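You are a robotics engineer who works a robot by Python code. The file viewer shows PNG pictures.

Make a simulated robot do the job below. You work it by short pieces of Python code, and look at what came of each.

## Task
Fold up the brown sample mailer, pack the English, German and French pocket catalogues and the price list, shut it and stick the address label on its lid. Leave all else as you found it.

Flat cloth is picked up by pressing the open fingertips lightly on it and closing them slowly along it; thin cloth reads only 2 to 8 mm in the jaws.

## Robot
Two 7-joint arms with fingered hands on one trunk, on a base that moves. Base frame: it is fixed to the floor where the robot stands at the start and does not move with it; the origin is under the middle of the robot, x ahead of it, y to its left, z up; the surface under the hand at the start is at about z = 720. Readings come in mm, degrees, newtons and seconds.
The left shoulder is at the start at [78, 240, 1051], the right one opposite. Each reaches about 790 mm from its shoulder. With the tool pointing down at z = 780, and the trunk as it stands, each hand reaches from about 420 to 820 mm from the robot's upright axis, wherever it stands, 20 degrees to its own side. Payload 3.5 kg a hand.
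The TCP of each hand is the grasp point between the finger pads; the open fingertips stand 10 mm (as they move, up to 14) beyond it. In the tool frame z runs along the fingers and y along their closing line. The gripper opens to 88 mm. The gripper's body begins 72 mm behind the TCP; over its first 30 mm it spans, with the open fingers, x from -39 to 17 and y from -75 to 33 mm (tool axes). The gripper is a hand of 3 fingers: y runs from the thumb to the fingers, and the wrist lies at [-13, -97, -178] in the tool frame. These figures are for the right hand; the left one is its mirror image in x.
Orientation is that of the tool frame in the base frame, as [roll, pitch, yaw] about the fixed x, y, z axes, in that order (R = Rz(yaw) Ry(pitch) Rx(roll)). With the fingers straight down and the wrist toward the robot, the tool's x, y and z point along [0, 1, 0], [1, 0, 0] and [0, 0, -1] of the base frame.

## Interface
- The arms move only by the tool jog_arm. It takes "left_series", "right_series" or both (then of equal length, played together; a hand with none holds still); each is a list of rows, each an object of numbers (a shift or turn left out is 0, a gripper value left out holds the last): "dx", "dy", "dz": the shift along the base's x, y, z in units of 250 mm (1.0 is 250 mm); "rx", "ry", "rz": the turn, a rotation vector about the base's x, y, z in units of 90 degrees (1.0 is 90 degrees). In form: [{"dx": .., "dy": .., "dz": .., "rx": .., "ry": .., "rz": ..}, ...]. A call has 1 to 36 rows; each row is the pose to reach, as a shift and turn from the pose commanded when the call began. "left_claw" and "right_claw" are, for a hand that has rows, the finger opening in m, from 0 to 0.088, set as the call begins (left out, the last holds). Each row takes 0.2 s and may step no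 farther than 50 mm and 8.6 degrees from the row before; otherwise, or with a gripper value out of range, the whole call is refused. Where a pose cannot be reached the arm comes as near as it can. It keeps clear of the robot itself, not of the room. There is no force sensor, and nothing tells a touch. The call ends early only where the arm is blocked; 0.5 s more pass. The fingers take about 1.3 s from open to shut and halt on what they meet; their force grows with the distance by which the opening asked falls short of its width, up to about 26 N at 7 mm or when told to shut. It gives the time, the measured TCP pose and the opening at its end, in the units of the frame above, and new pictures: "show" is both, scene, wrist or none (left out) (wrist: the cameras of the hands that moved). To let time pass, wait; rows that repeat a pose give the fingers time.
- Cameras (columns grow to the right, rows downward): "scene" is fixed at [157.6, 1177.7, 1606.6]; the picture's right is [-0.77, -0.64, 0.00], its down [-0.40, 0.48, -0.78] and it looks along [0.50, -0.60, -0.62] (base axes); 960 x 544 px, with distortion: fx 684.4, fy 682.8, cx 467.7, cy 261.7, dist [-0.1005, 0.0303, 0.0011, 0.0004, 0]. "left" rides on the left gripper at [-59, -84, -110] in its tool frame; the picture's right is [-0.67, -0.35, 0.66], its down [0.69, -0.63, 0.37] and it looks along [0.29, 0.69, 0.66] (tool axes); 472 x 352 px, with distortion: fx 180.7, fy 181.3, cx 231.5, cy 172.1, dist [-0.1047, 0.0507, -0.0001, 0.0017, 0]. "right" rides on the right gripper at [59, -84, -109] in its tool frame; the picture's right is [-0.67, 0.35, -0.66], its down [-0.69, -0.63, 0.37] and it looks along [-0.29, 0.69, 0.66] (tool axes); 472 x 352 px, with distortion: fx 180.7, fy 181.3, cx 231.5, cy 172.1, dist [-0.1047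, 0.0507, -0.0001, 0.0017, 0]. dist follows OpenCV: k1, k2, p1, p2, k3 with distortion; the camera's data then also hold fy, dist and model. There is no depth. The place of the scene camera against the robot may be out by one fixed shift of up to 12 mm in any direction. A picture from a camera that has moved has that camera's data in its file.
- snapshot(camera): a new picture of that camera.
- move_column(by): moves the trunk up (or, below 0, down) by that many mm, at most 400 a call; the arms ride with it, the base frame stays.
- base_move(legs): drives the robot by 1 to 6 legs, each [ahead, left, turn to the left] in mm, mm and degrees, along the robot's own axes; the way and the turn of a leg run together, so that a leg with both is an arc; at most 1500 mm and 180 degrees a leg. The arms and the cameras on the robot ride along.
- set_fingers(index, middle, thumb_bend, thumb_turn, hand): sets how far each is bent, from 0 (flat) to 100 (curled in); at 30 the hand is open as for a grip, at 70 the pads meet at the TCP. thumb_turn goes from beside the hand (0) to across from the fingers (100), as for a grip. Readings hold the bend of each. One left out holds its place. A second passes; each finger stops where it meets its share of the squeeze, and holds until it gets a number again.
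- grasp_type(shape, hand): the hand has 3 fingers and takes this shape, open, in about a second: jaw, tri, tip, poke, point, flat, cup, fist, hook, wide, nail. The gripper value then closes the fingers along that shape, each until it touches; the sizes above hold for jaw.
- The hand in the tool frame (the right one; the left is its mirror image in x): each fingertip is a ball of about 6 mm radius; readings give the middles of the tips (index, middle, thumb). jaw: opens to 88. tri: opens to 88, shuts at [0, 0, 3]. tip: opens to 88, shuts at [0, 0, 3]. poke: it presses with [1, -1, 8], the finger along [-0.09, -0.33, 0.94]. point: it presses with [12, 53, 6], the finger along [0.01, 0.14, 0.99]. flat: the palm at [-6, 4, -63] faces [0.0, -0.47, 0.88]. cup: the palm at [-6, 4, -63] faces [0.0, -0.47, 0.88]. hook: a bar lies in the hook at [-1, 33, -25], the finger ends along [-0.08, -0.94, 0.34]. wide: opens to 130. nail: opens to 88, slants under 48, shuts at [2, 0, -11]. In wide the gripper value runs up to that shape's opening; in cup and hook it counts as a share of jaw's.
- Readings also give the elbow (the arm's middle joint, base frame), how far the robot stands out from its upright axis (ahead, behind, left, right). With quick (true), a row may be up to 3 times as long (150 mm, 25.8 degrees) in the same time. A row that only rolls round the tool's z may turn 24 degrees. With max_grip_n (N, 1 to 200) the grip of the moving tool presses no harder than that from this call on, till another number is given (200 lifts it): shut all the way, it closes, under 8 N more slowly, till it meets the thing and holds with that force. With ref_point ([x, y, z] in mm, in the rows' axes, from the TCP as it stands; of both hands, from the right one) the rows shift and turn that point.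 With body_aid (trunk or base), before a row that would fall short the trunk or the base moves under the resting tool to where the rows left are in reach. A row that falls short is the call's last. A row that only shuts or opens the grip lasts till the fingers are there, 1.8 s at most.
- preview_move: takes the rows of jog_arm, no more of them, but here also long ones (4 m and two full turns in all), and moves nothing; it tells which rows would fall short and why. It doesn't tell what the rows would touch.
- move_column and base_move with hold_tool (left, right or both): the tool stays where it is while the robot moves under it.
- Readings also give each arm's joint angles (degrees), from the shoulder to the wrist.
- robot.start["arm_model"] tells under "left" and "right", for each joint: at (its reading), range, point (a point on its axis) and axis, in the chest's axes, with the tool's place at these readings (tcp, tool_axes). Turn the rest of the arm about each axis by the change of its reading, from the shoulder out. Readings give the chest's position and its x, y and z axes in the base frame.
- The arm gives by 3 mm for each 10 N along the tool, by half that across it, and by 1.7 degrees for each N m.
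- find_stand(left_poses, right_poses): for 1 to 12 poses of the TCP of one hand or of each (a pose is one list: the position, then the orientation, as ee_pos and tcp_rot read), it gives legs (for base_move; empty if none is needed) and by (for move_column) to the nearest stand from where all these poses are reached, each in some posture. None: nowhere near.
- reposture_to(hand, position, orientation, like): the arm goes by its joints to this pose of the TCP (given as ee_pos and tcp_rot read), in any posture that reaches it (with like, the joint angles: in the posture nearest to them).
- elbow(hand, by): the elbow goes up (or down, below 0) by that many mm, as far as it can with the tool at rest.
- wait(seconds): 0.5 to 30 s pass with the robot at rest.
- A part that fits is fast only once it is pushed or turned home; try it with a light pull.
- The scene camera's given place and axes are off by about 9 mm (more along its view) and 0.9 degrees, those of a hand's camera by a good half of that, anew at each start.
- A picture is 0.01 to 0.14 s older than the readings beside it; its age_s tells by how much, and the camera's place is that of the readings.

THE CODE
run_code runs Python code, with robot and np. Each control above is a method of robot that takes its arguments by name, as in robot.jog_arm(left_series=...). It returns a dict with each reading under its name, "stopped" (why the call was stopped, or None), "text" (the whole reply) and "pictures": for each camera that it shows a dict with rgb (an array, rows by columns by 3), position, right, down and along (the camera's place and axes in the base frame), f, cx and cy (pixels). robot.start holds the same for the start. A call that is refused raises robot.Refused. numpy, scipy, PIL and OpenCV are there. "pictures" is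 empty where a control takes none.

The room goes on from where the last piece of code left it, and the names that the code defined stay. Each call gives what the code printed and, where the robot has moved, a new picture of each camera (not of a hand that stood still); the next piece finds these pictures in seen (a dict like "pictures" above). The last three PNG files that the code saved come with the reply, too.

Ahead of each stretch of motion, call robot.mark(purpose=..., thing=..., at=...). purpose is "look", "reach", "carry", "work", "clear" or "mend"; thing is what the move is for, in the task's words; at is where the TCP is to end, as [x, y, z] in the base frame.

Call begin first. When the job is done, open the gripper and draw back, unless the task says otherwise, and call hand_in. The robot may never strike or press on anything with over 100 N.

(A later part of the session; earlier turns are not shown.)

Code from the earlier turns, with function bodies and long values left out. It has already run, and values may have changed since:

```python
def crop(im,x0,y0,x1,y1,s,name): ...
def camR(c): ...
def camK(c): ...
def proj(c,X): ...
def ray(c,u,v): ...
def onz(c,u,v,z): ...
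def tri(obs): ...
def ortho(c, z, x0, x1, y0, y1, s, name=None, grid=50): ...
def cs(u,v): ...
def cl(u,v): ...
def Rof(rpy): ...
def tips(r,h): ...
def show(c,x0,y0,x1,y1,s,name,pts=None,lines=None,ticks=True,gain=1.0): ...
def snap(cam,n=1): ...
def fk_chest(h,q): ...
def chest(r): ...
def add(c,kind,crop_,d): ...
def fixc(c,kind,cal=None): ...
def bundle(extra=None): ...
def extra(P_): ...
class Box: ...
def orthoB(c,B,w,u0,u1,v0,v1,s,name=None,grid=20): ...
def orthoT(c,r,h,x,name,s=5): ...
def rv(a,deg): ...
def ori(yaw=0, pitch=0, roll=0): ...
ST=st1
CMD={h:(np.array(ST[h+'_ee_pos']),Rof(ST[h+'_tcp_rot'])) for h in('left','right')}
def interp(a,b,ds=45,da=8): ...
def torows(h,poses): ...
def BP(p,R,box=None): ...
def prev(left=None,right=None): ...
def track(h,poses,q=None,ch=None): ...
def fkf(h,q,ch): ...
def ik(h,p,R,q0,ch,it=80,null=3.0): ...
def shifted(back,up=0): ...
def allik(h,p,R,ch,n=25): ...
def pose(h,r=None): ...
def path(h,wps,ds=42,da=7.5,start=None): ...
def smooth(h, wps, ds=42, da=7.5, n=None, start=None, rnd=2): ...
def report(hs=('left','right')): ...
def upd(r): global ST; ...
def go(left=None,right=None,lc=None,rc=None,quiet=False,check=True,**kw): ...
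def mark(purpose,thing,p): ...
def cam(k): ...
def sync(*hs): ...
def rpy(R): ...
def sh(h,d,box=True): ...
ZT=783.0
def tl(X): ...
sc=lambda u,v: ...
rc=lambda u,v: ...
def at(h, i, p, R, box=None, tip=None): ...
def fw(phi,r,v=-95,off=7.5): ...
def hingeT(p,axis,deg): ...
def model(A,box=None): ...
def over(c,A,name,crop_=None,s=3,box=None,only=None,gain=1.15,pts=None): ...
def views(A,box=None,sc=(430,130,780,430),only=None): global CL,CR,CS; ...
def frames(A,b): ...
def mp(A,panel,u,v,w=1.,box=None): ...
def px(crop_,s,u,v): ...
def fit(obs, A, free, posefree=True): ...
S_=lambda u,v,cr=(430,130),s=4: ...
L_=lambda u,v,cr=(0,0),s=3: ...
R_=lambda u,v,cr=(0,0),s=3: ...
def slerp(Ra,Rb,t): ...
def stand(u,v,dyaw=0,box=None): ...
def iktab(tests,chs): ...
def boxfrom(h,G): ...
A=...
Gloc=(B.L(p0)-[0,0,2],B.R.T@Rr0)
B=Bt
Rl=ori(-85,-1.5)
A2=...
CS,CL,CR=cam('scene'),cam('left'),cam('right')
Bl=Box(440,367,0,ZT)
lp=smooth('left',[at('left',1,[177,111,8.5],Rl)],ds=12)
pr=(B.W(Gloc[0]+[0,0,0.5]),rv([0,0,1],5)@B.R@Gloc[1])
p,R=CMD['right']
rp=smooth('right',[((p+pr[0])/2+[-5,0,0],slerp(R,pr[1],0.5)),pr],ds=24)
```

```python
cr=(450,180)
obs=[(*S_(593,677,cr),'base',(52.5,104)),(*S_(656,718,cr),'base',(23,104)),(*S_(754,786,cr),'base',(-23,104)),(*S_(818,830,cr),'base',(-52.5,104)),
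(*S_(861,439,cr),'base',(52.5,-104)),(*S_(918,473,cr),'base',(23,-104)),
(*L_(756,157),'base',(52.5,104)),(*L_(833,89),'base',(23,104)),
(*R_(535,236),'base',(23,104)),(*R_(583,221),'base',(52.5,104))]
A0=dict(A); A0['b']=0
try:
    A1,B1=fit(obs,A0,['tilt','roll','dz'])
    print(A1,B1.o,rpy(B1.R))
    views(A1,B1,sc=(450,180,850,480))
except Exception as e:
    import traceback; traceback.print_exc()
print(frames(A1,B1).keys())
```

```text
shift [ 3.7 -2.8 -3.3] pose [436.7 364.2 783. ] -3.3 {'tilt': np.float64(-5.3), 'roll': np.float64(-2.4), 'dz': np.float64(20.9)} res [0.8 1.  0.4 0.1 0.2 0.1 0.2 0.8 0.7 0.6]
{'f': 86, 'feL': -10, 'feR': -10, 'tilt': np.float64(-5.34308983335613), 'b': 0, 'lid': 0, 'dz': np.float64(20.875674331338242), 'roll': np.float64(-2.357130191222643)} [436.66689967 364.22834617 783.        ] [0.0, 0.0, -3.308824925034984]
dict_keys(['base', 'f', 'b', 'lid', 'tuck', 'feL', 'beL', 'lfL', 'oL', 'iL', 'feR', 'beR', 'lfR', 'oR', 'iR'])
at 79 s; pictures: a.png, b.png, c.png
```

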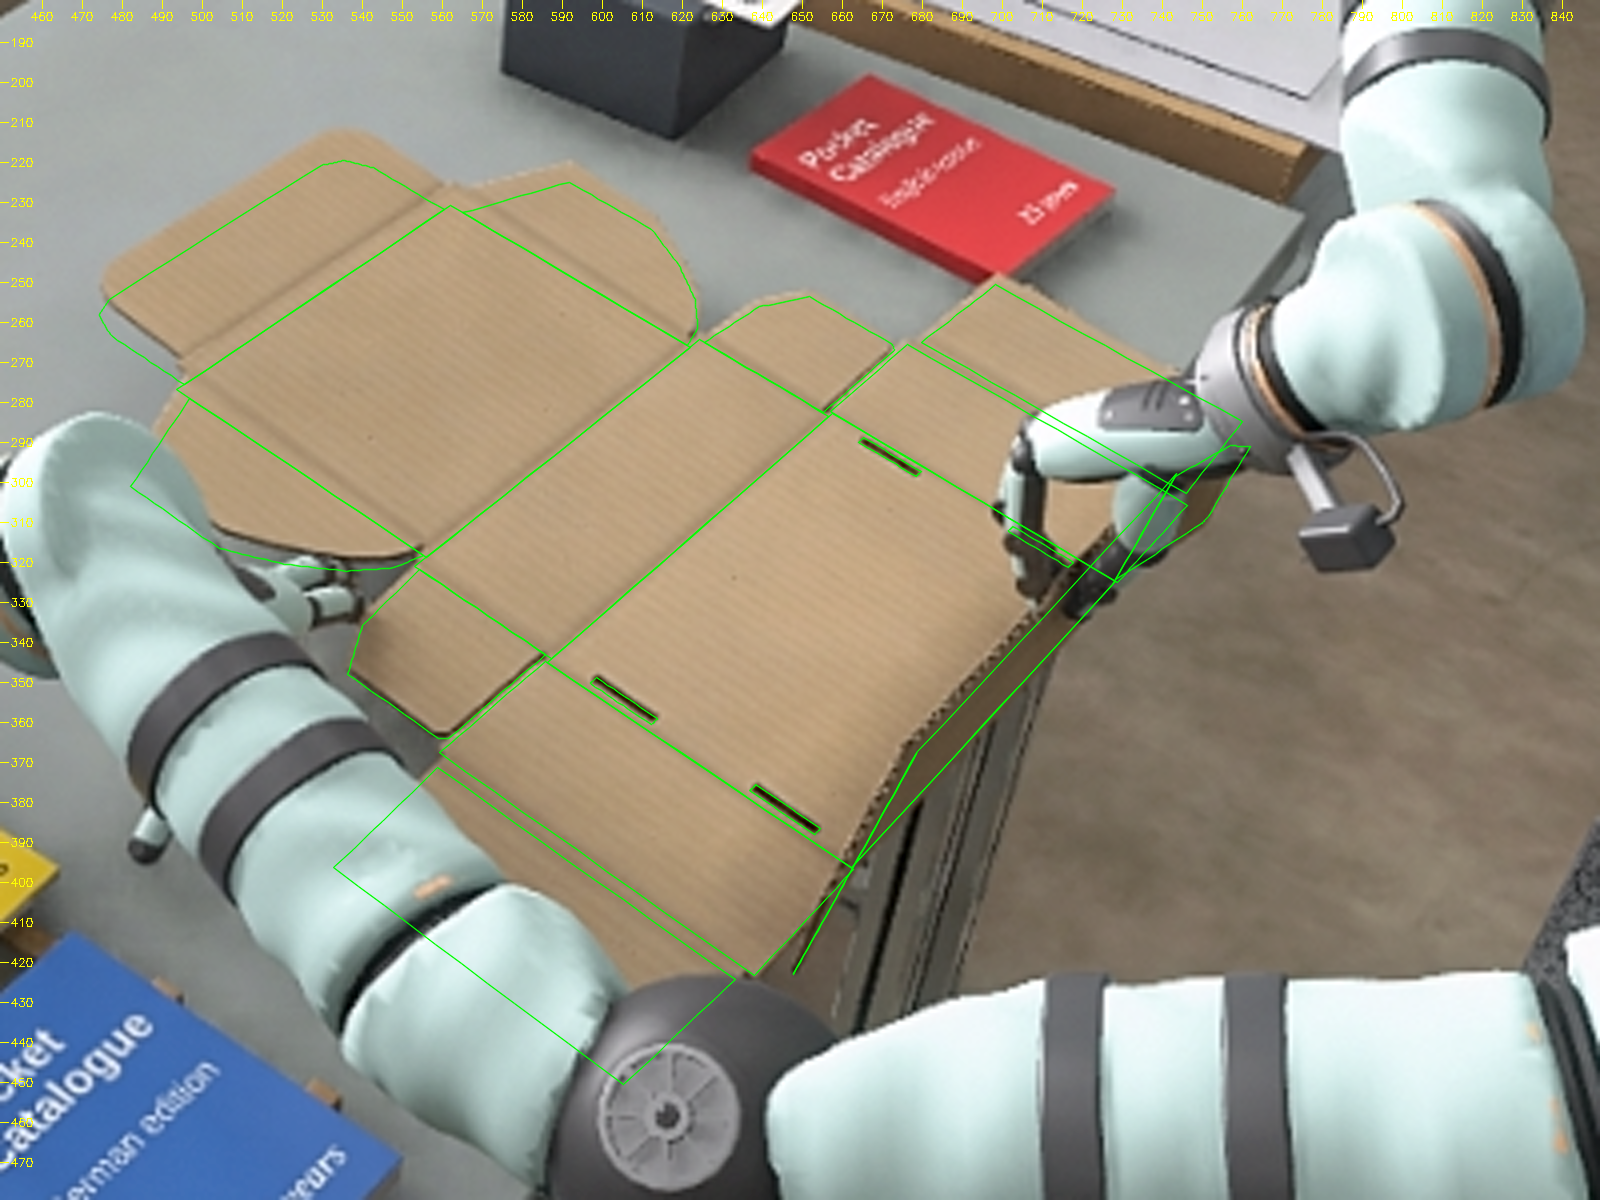

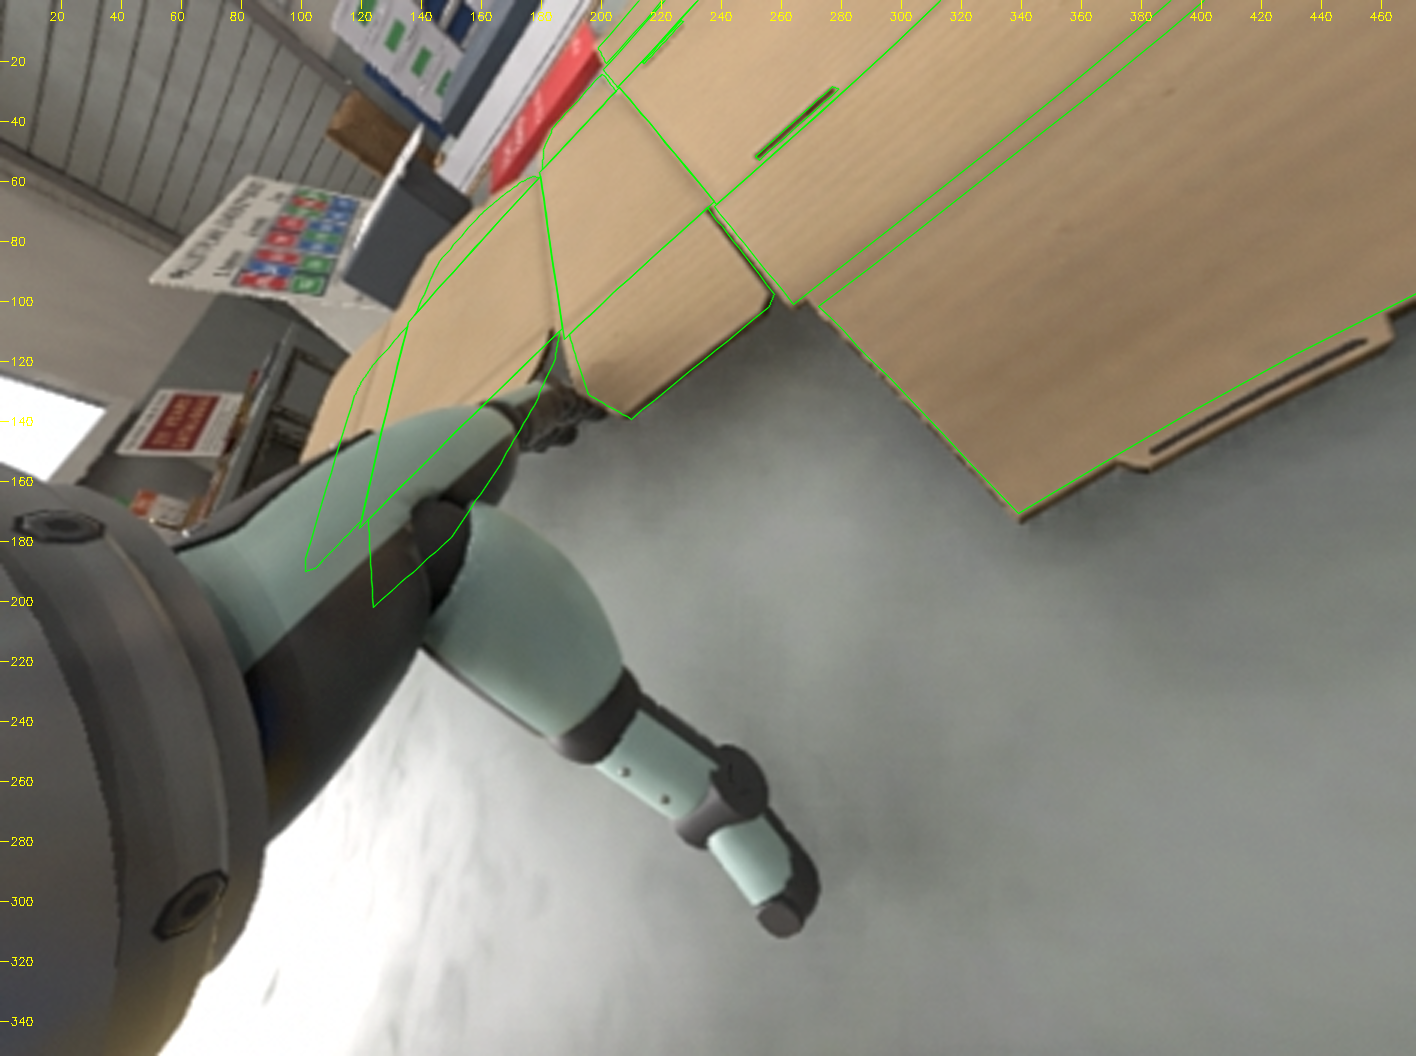

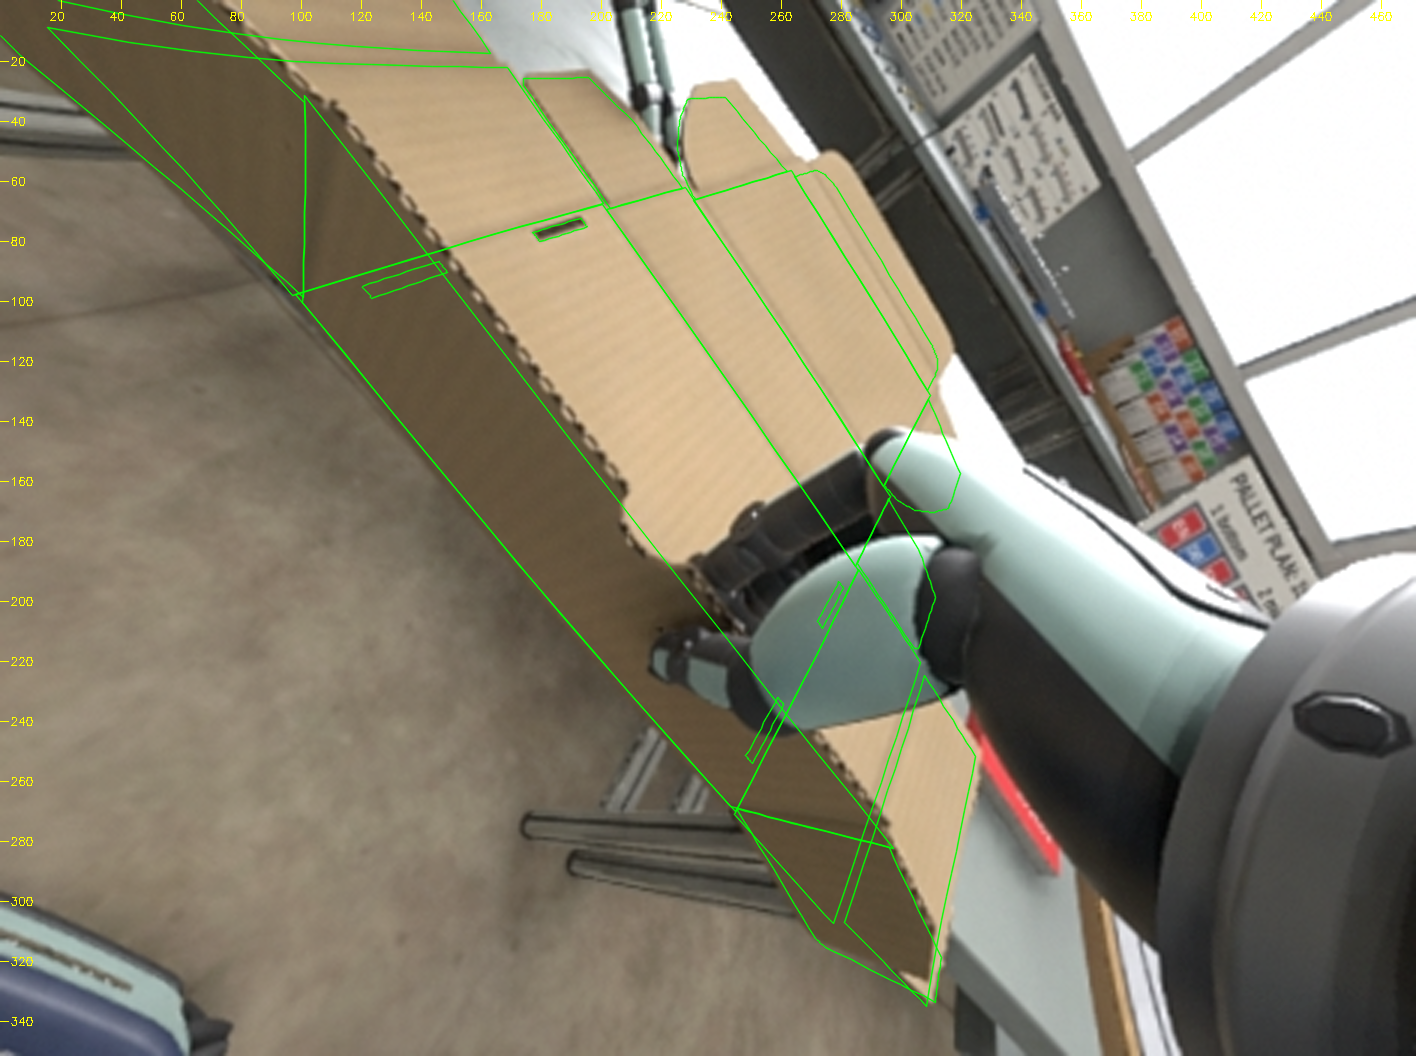

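```python
obs2=obs+[(*S_(422,547,cr),'lid',(140.5,101)),(*S_(445,182,cr),'lid',(278.5,-97)),(*S_(181,357,cr),'lid',(278.5,97)),(*R_(692,185),'lid',(140.5,101)),(*L_(553,330),'lid',(140.5,101))]
A1,B1=fit(obs2,A0,['tilt','roll','dz','lid','b','f'][:5])
for pn,p in [('base',(-71,110)),('base',(-71,-110)),('base',(71,110)),('base',(71,-110)),('b',(140.5,107)),('beL',(135,140)),('beL',(120,174)),('lid',(278.5,99)),('lid',(278.5,-99)),('lfL',(146,114)),('lfL',(158,130)),('lfL',(178,146)),('lfL',(202,159)),('iR',(68,-252)),('iL',(68,252)),('tuck',(340,-80))]:
    w=mp(A1,pn,*p,box=B1); print(pn,p,np.round(B.L(w),1))
print(B.L(B1.o))
print(CMD)
print(tips(ST,'left'))
show(CS,490,290,580,370,14,'a.png')
show(CL,140,90,240,170,12,'b.png',gain=1.3)
show(CR,170,0,290,90,10,'c.png',gain=1.2)
```

```text
shift [ 4.5 -2.7 -2.9] pose [437.5 364.3 783. ] -2.9 {'tilt': np.float64(-5.7), 'roll': np.float64(-2.5), 'dz': np.float64(21.4), 'lid': np.float64(2.3), 'b': np.float64(2.7)} res [0.7 1.1 0.5 0.1 2.  1.7 0.4 0.8 0.8 0.6 2.3 2.2 1.3 2.5 2.2]
base (-71, 110) [-60.2 110.7   8.2]
base (-71, -110) [ -70.4 -108.9   -1.4]
base (71, 110) [ 80.9 103.5  22.4]
base (71, -110) [  70.8 -116.    12.8]
b (140.5, 107) [149.4  96.9  32.5]
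beL (135, 140) [145.5 130.2  33.1]
beL (120, 174) [132.2 164.9  32.4]
lid (278.5, 99) [284.4  81.6  57.7]
lid (278.5, -99) [ 275.3 -116.    49.1]
lfL (146, 114) [155.1 103.6  33.8]
lfL (158, 130) [167.6 119.   36.7]
lfL (178, 146) [188.  133.9  41.1]
lfL (202, 159) [212.1 145.6  46.2]
iR (68, -252) [  61.3 -257.6    6.2]
iL (68, 252) [ 84.4 245.4  28.4]
tuck (340, -80) [ 336.5 -100.3   61.3]
[ 4.5102406  -2.69537446  0.        ]
{'left': (array([592.95385163, 566.13283429, 778.03254497]), array([[ 0.9961947 ,  0.08712588, -0.00228147],
       [ 0.08715574, -0.99585333,  0.02607734],
       [-0.        , -0.02617695, -0.99965732]])), 'right': (array([360.55745977, 334.82192326, 830.1       ]), array([[-0.08051842,  0.99674018, -0.00507843],
       [ 0.99675159,  0.08050833, -0.00216123],
       [-0.00174533, -0.00523596, -0.99998477]]))}
[[589.53618062 485.61936827 797.82679169]
 [608.11817259 477.6500485  793.19111301]
 [585.2554455  638.2026998  793.14787669]]
at 79 s; pictures: a.png, b.png, c.png
```

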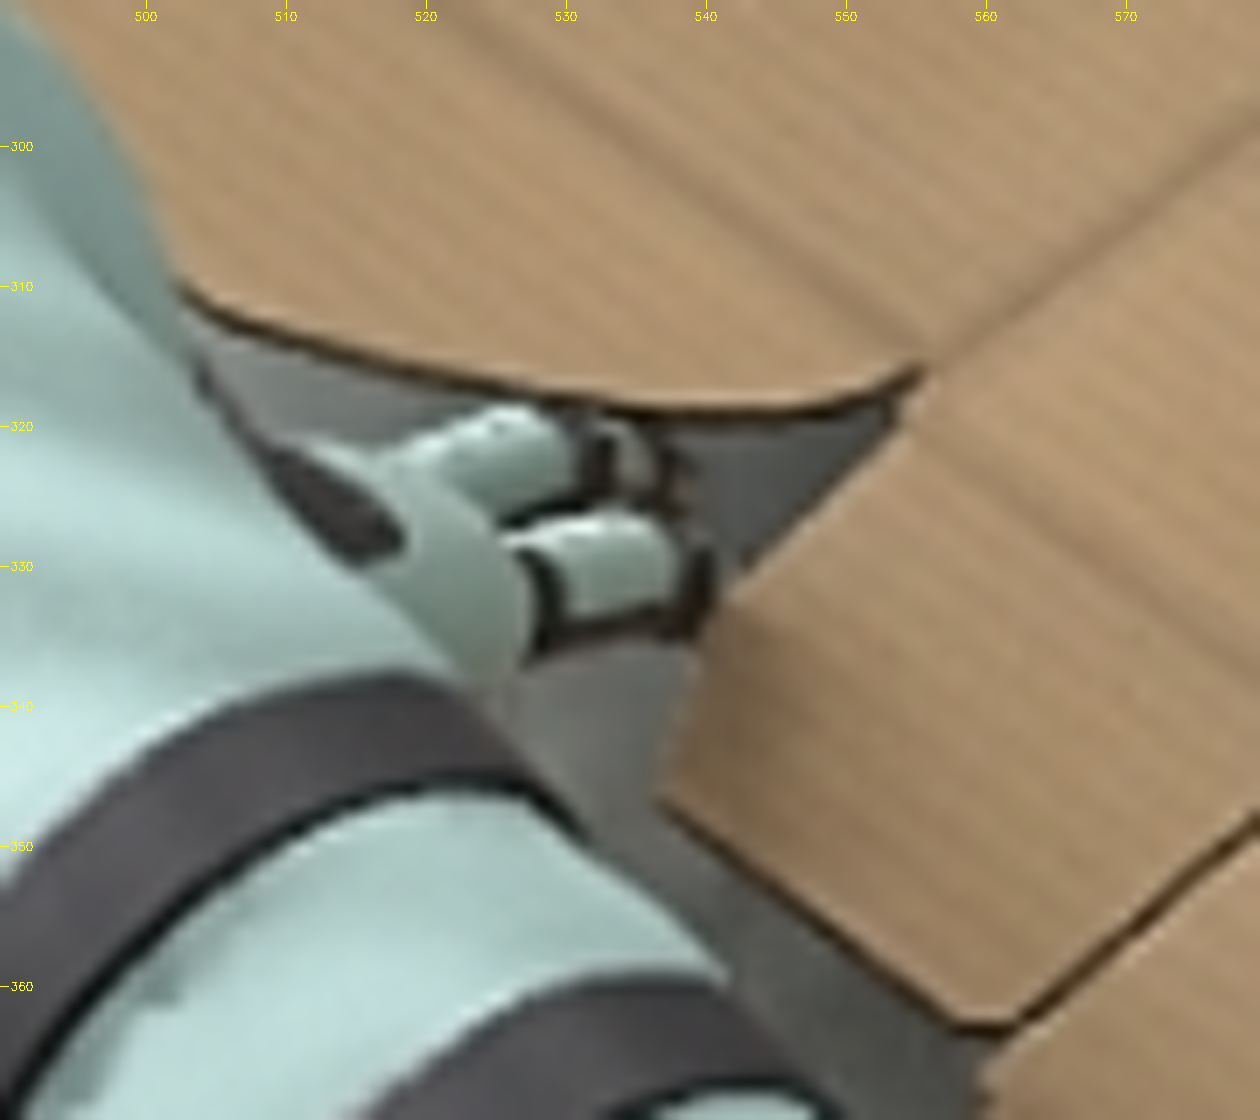

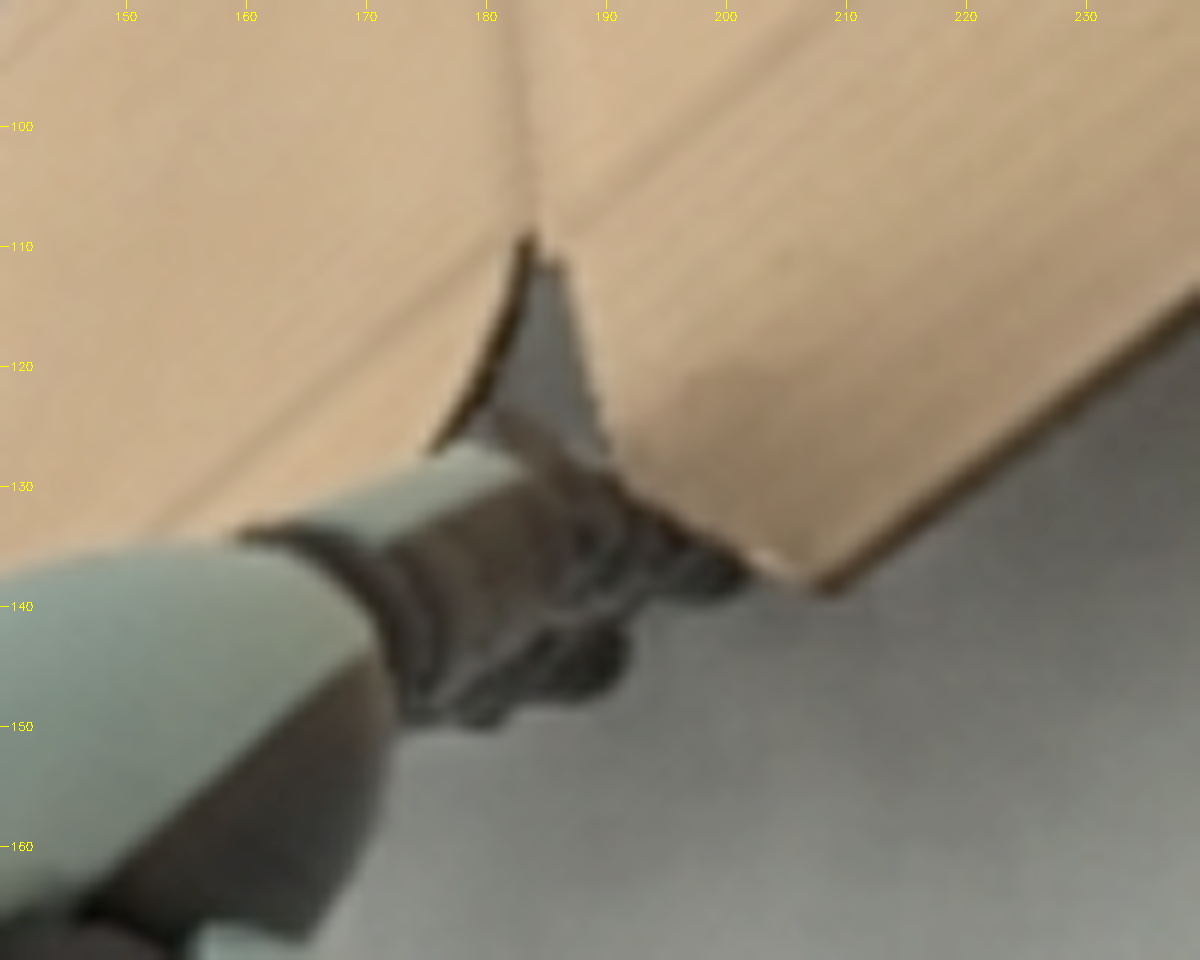

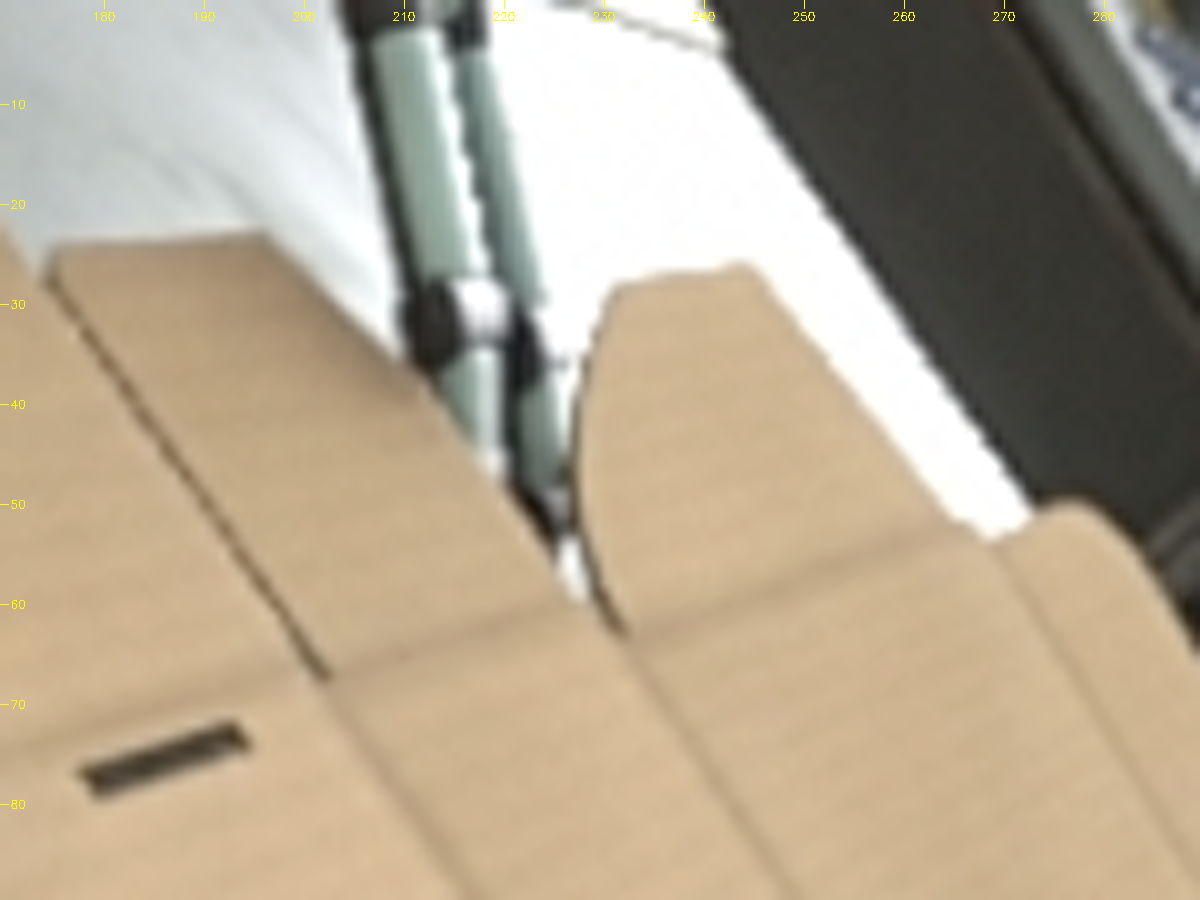

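```python
p,R=CMD['right']
print(stand() if False else '')
tgt=(p+np.array([-6,0,-10]), rv([0,1,0],-4)@R)
w=smooth('right',[tgt],n=3)
print(prev(right=w))
mark('work','brown sample mailer (tip the blank to get under its back wall)',tgt)
go(right=w)
report()
views(A1,B1,sc=(450,180,850,480))
```

```text
every row is in reach
right fingertips at the last pose, as now bent (base frame): [[359.0, 341.0, 818.0], [360.0, 325.0, 819.0], [350.0, 335.0, 819.0]]
right tcp [-78.  -31.6  39.2] err [0.4 0.6 2.1] [0.1 0.2 0.1] open 0.1 tips [[-73.6, -24.9, 36.4], [-74.3, -40.8, 37.4], [-84.2, -32.4, 36.7]] q [109.0, 42.0, -97.0, 138.0, 79.0, -108.0, 156.0]
left tcp [158.1 199.9  -4.7] err [-1.9  0.8  0.3] [-0.1 -0.   0.1] open 136.7 tips [[156.3, 118.4, 14.8], [175.4, 109.0, 13.5], [152.1, 271.0, 10.1]] q [71.0, 40.0, -32.0, 55.0, 118.0, -99.0, -37.0]
right tcp [-78.  -31.6  39.2] err [0.4 0.6 2.1] [0.1 0.2 0.1] open 0.1 tips [[-73.6, -24.9, 36.4], [-74.3, -40.8, 37.4], [-84.2, -32.4, 36.7]] q [109.0, 42.0, -97.0, 138.0, 79.0, -108.0, 156.0]
at 80 s; pictures: scene, right, a.png, b.png, c.png
```

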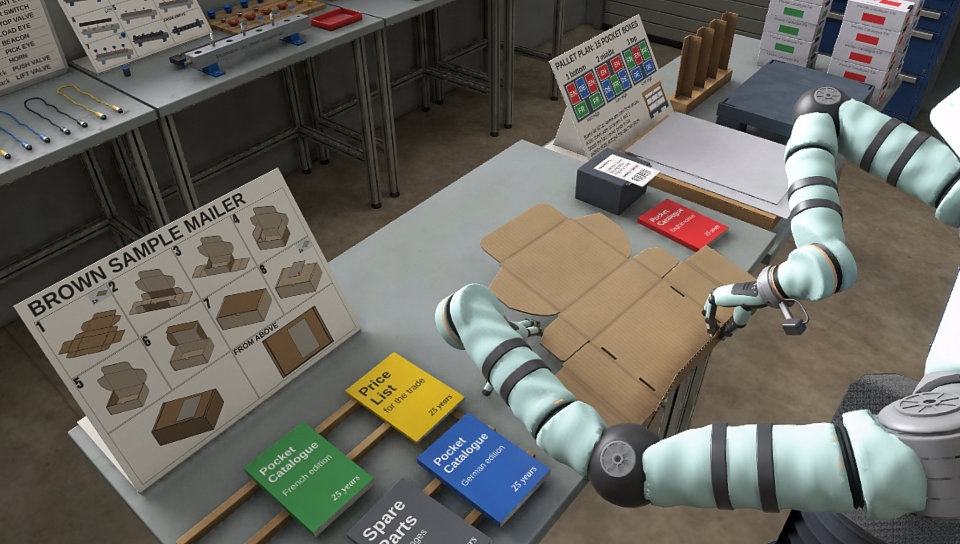

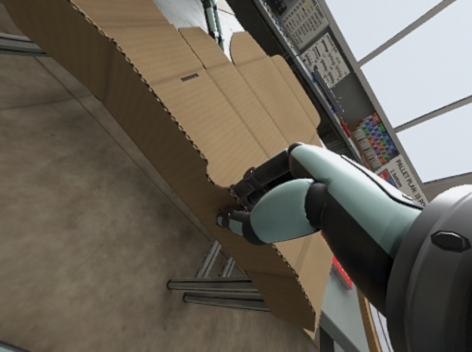

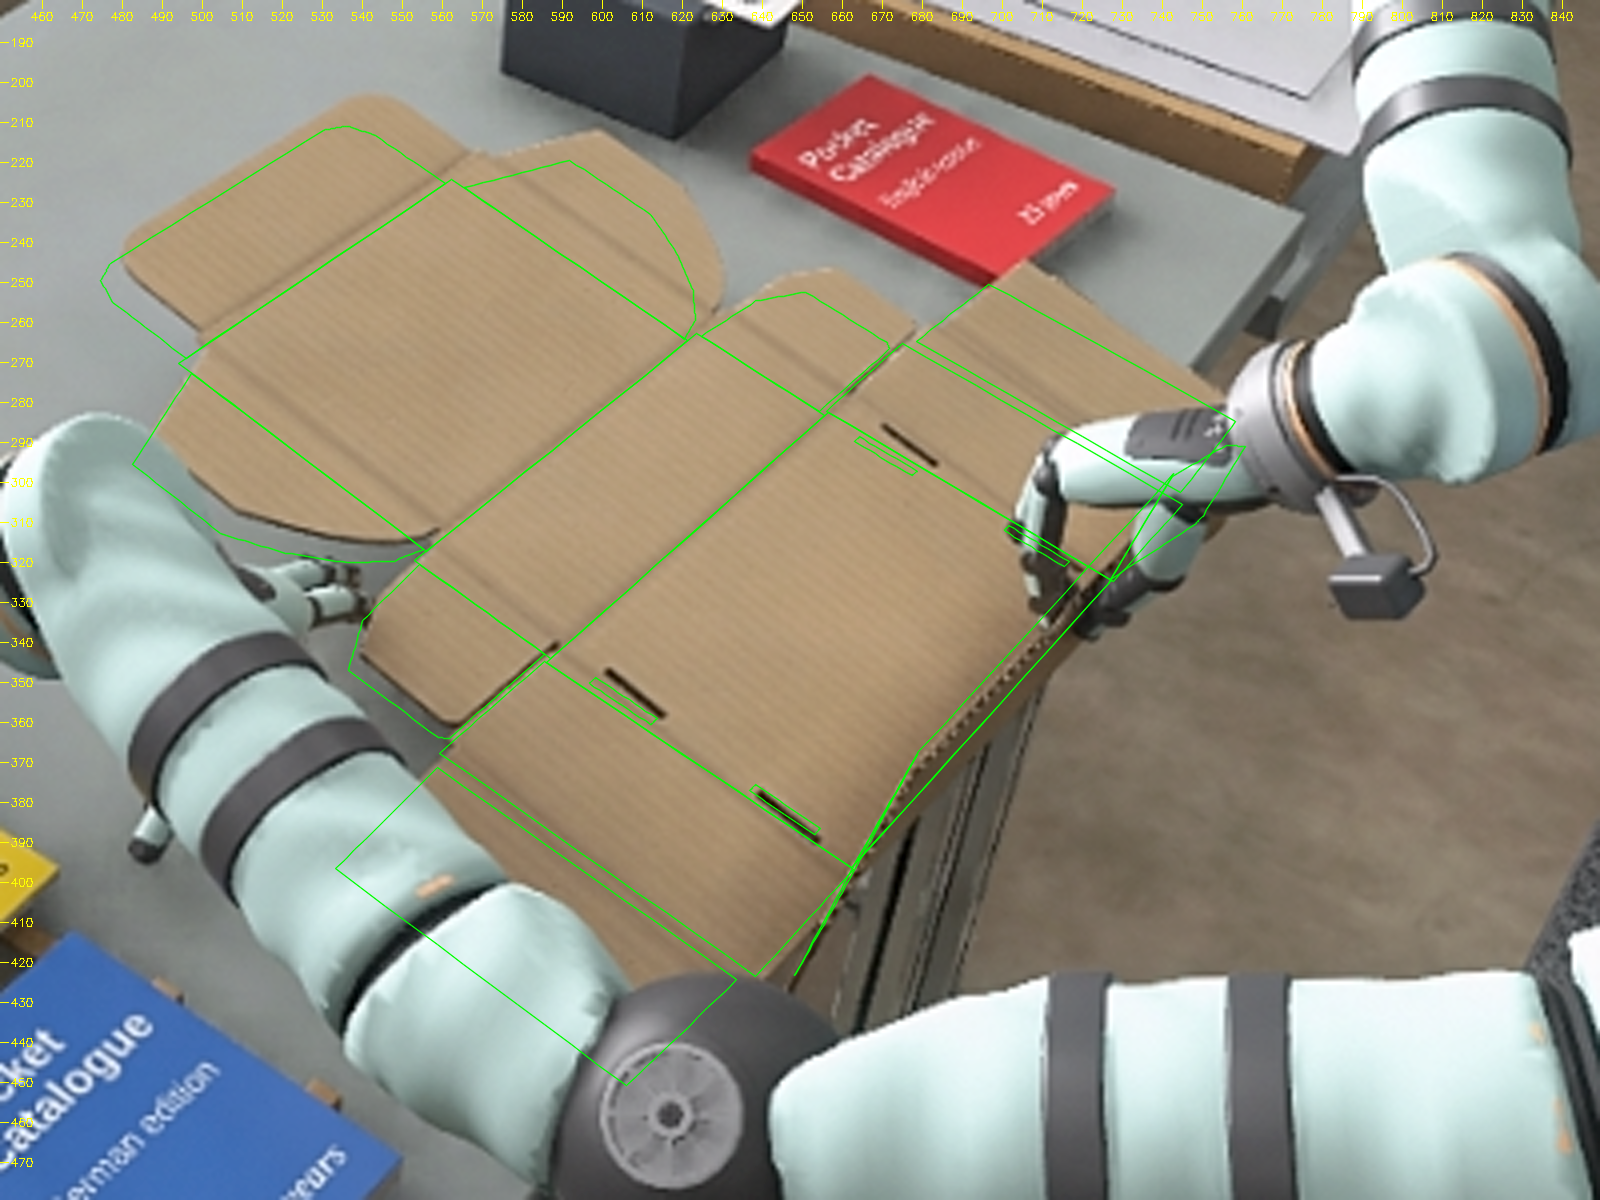

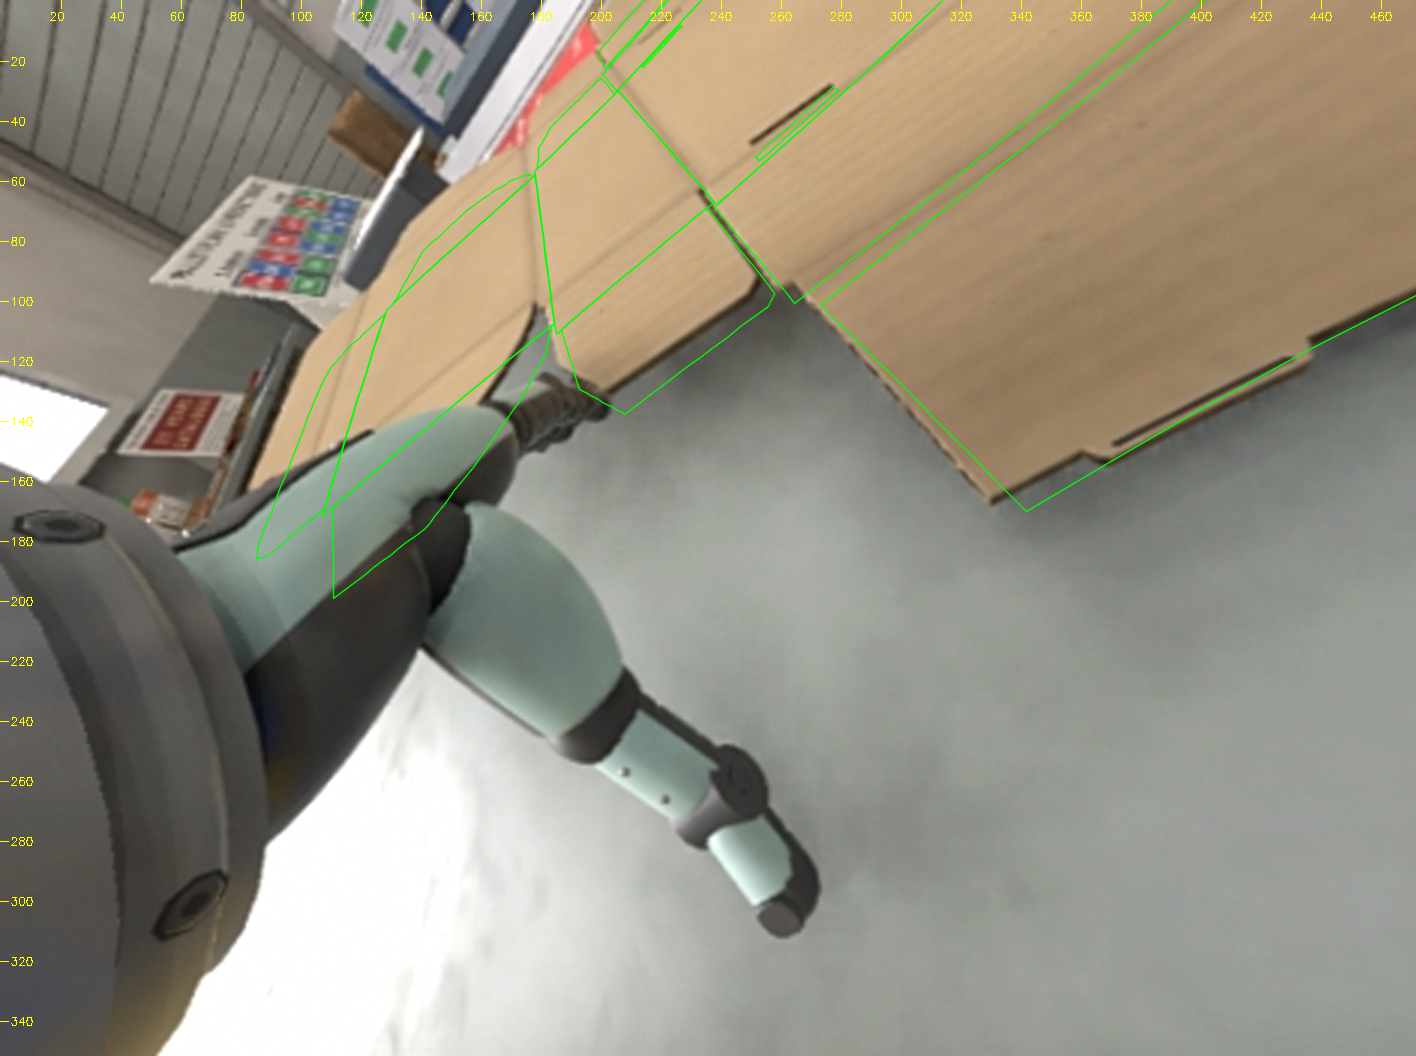

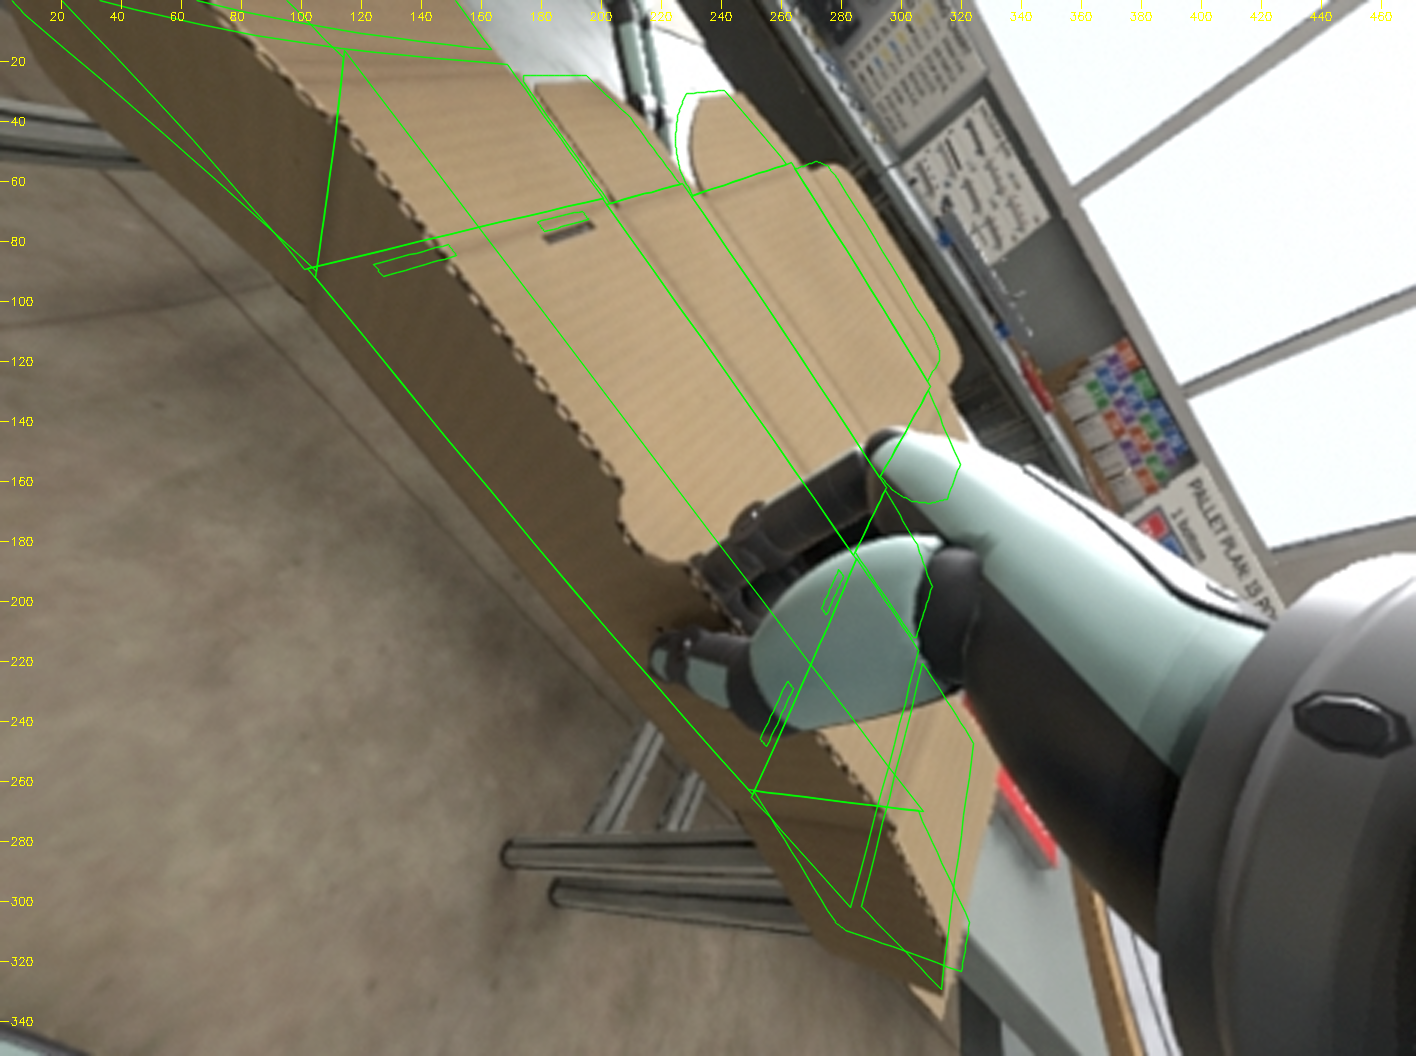

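```python
obs=[(*S_(605,670,cr),'base',(52.5,104)),(*S_(665,716,cr),'base',(23,104)),(*S_(758,790,cr),'base',(-23,104)),(*S_(820,840,cr),'base',(-52.5,104)),
(*S_(881,425,cr),'base',(52.5,-104)),(*S_(937,465,cr),'base',(23,-104)),
(*L_(750,143),'base',(52.5,104)),(*L_(833,85),'base',(23,104)),(*L_(990,501),'iL',(68,252.5)),
(*R_(544,241),'base',(23,104)),(*R_(593,225),'base',(52.5,104)),
(*S_(438,530,cr),'lid',(140.5,101)),(*S_(470,152,cr),'lid',(278.5,-97)),(*S_(198,330,cr),'lid',(278.5,97)),(*R_(703,191),'lid',(140.5,101)),(*L_(538,305),'lid',(140.5,101))]
A1,B1=fit(obs,A0,['tilt','roll','dz','lid','b'])
for pn,p in [('base',(-71,110)),('base',(-71,-110)),('base',(71,110)),('base',(71,-110)),('b',(140.5,107)),('beL',(135,140)),('beL',(120,174)),('lid',(278.5,99)),('lid',(278.5,-99)),('lfL',(146,114)),('lfL',(158,130)),('lfL',(178,146)),('lfL',(202,159)),('iR',(68,-252)),('iL',(68,252)),('iL',(-68,220)),('iR',(-68,-220))]:
    w=mp(A1,pn,*p,box=B1); print(pn,p,np.round(B.L(w),1))
views(A1,B1,sc=(450,180,850,480))
```

```text
shift [ 0.9 -7.4 -3.7] pose [433.9 359.6 783. ] -3.7 {'tilt': np.float64(-11.5), 'roll': np.float64(-0.8), 'dz': np.float64(24.6), 'lid': np.float64(0.2), 'b': np.float64(0.3)} res [0.3 0.6 0.4 0.2 2.1 2.5 0.6 0.4 1.2 1.  0.9 1.7 2.  2.4 0.7 2.5]
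base (-71, 110) [-60.2 106.8  -2.9]
base (-71, -110) [ -73.8 -112.7   -6. ]
base (71, 110) [78.7 97.8 25.5]
base (71, -110) [  65.  -121.8   22.4]
b (140.5, 107) [146.4  90.3  39.7]
beL (135, 140) [143.1 123.6  39.1]
beL (120, 174) [130.5 158.5  36.5]
lid (278.5, 99) [280.6  73.5  68.3]
lid (278.5, -99) [ 268.3 -124.    65.4]
lfL (146, 114) [152.2  97.   41. ]
lfL (158, 130) [164.9 112.2  43.7]
lfL (178, 146) [185.4 126.9  48.1]
lfL (202, 159) [209.6 138.3  53.3]
iR (68, -252) [  53.2 -263.3   19.7]
iL (68, 252) [ 84.6 239.7  27. ]
iL (-68, 220) [-50.4 216.4  -0.7]
iR (-68, -220) [ -77.8 -222.7   -7. ]
at 80 s; pictures: a.png, b.png, c.png
```

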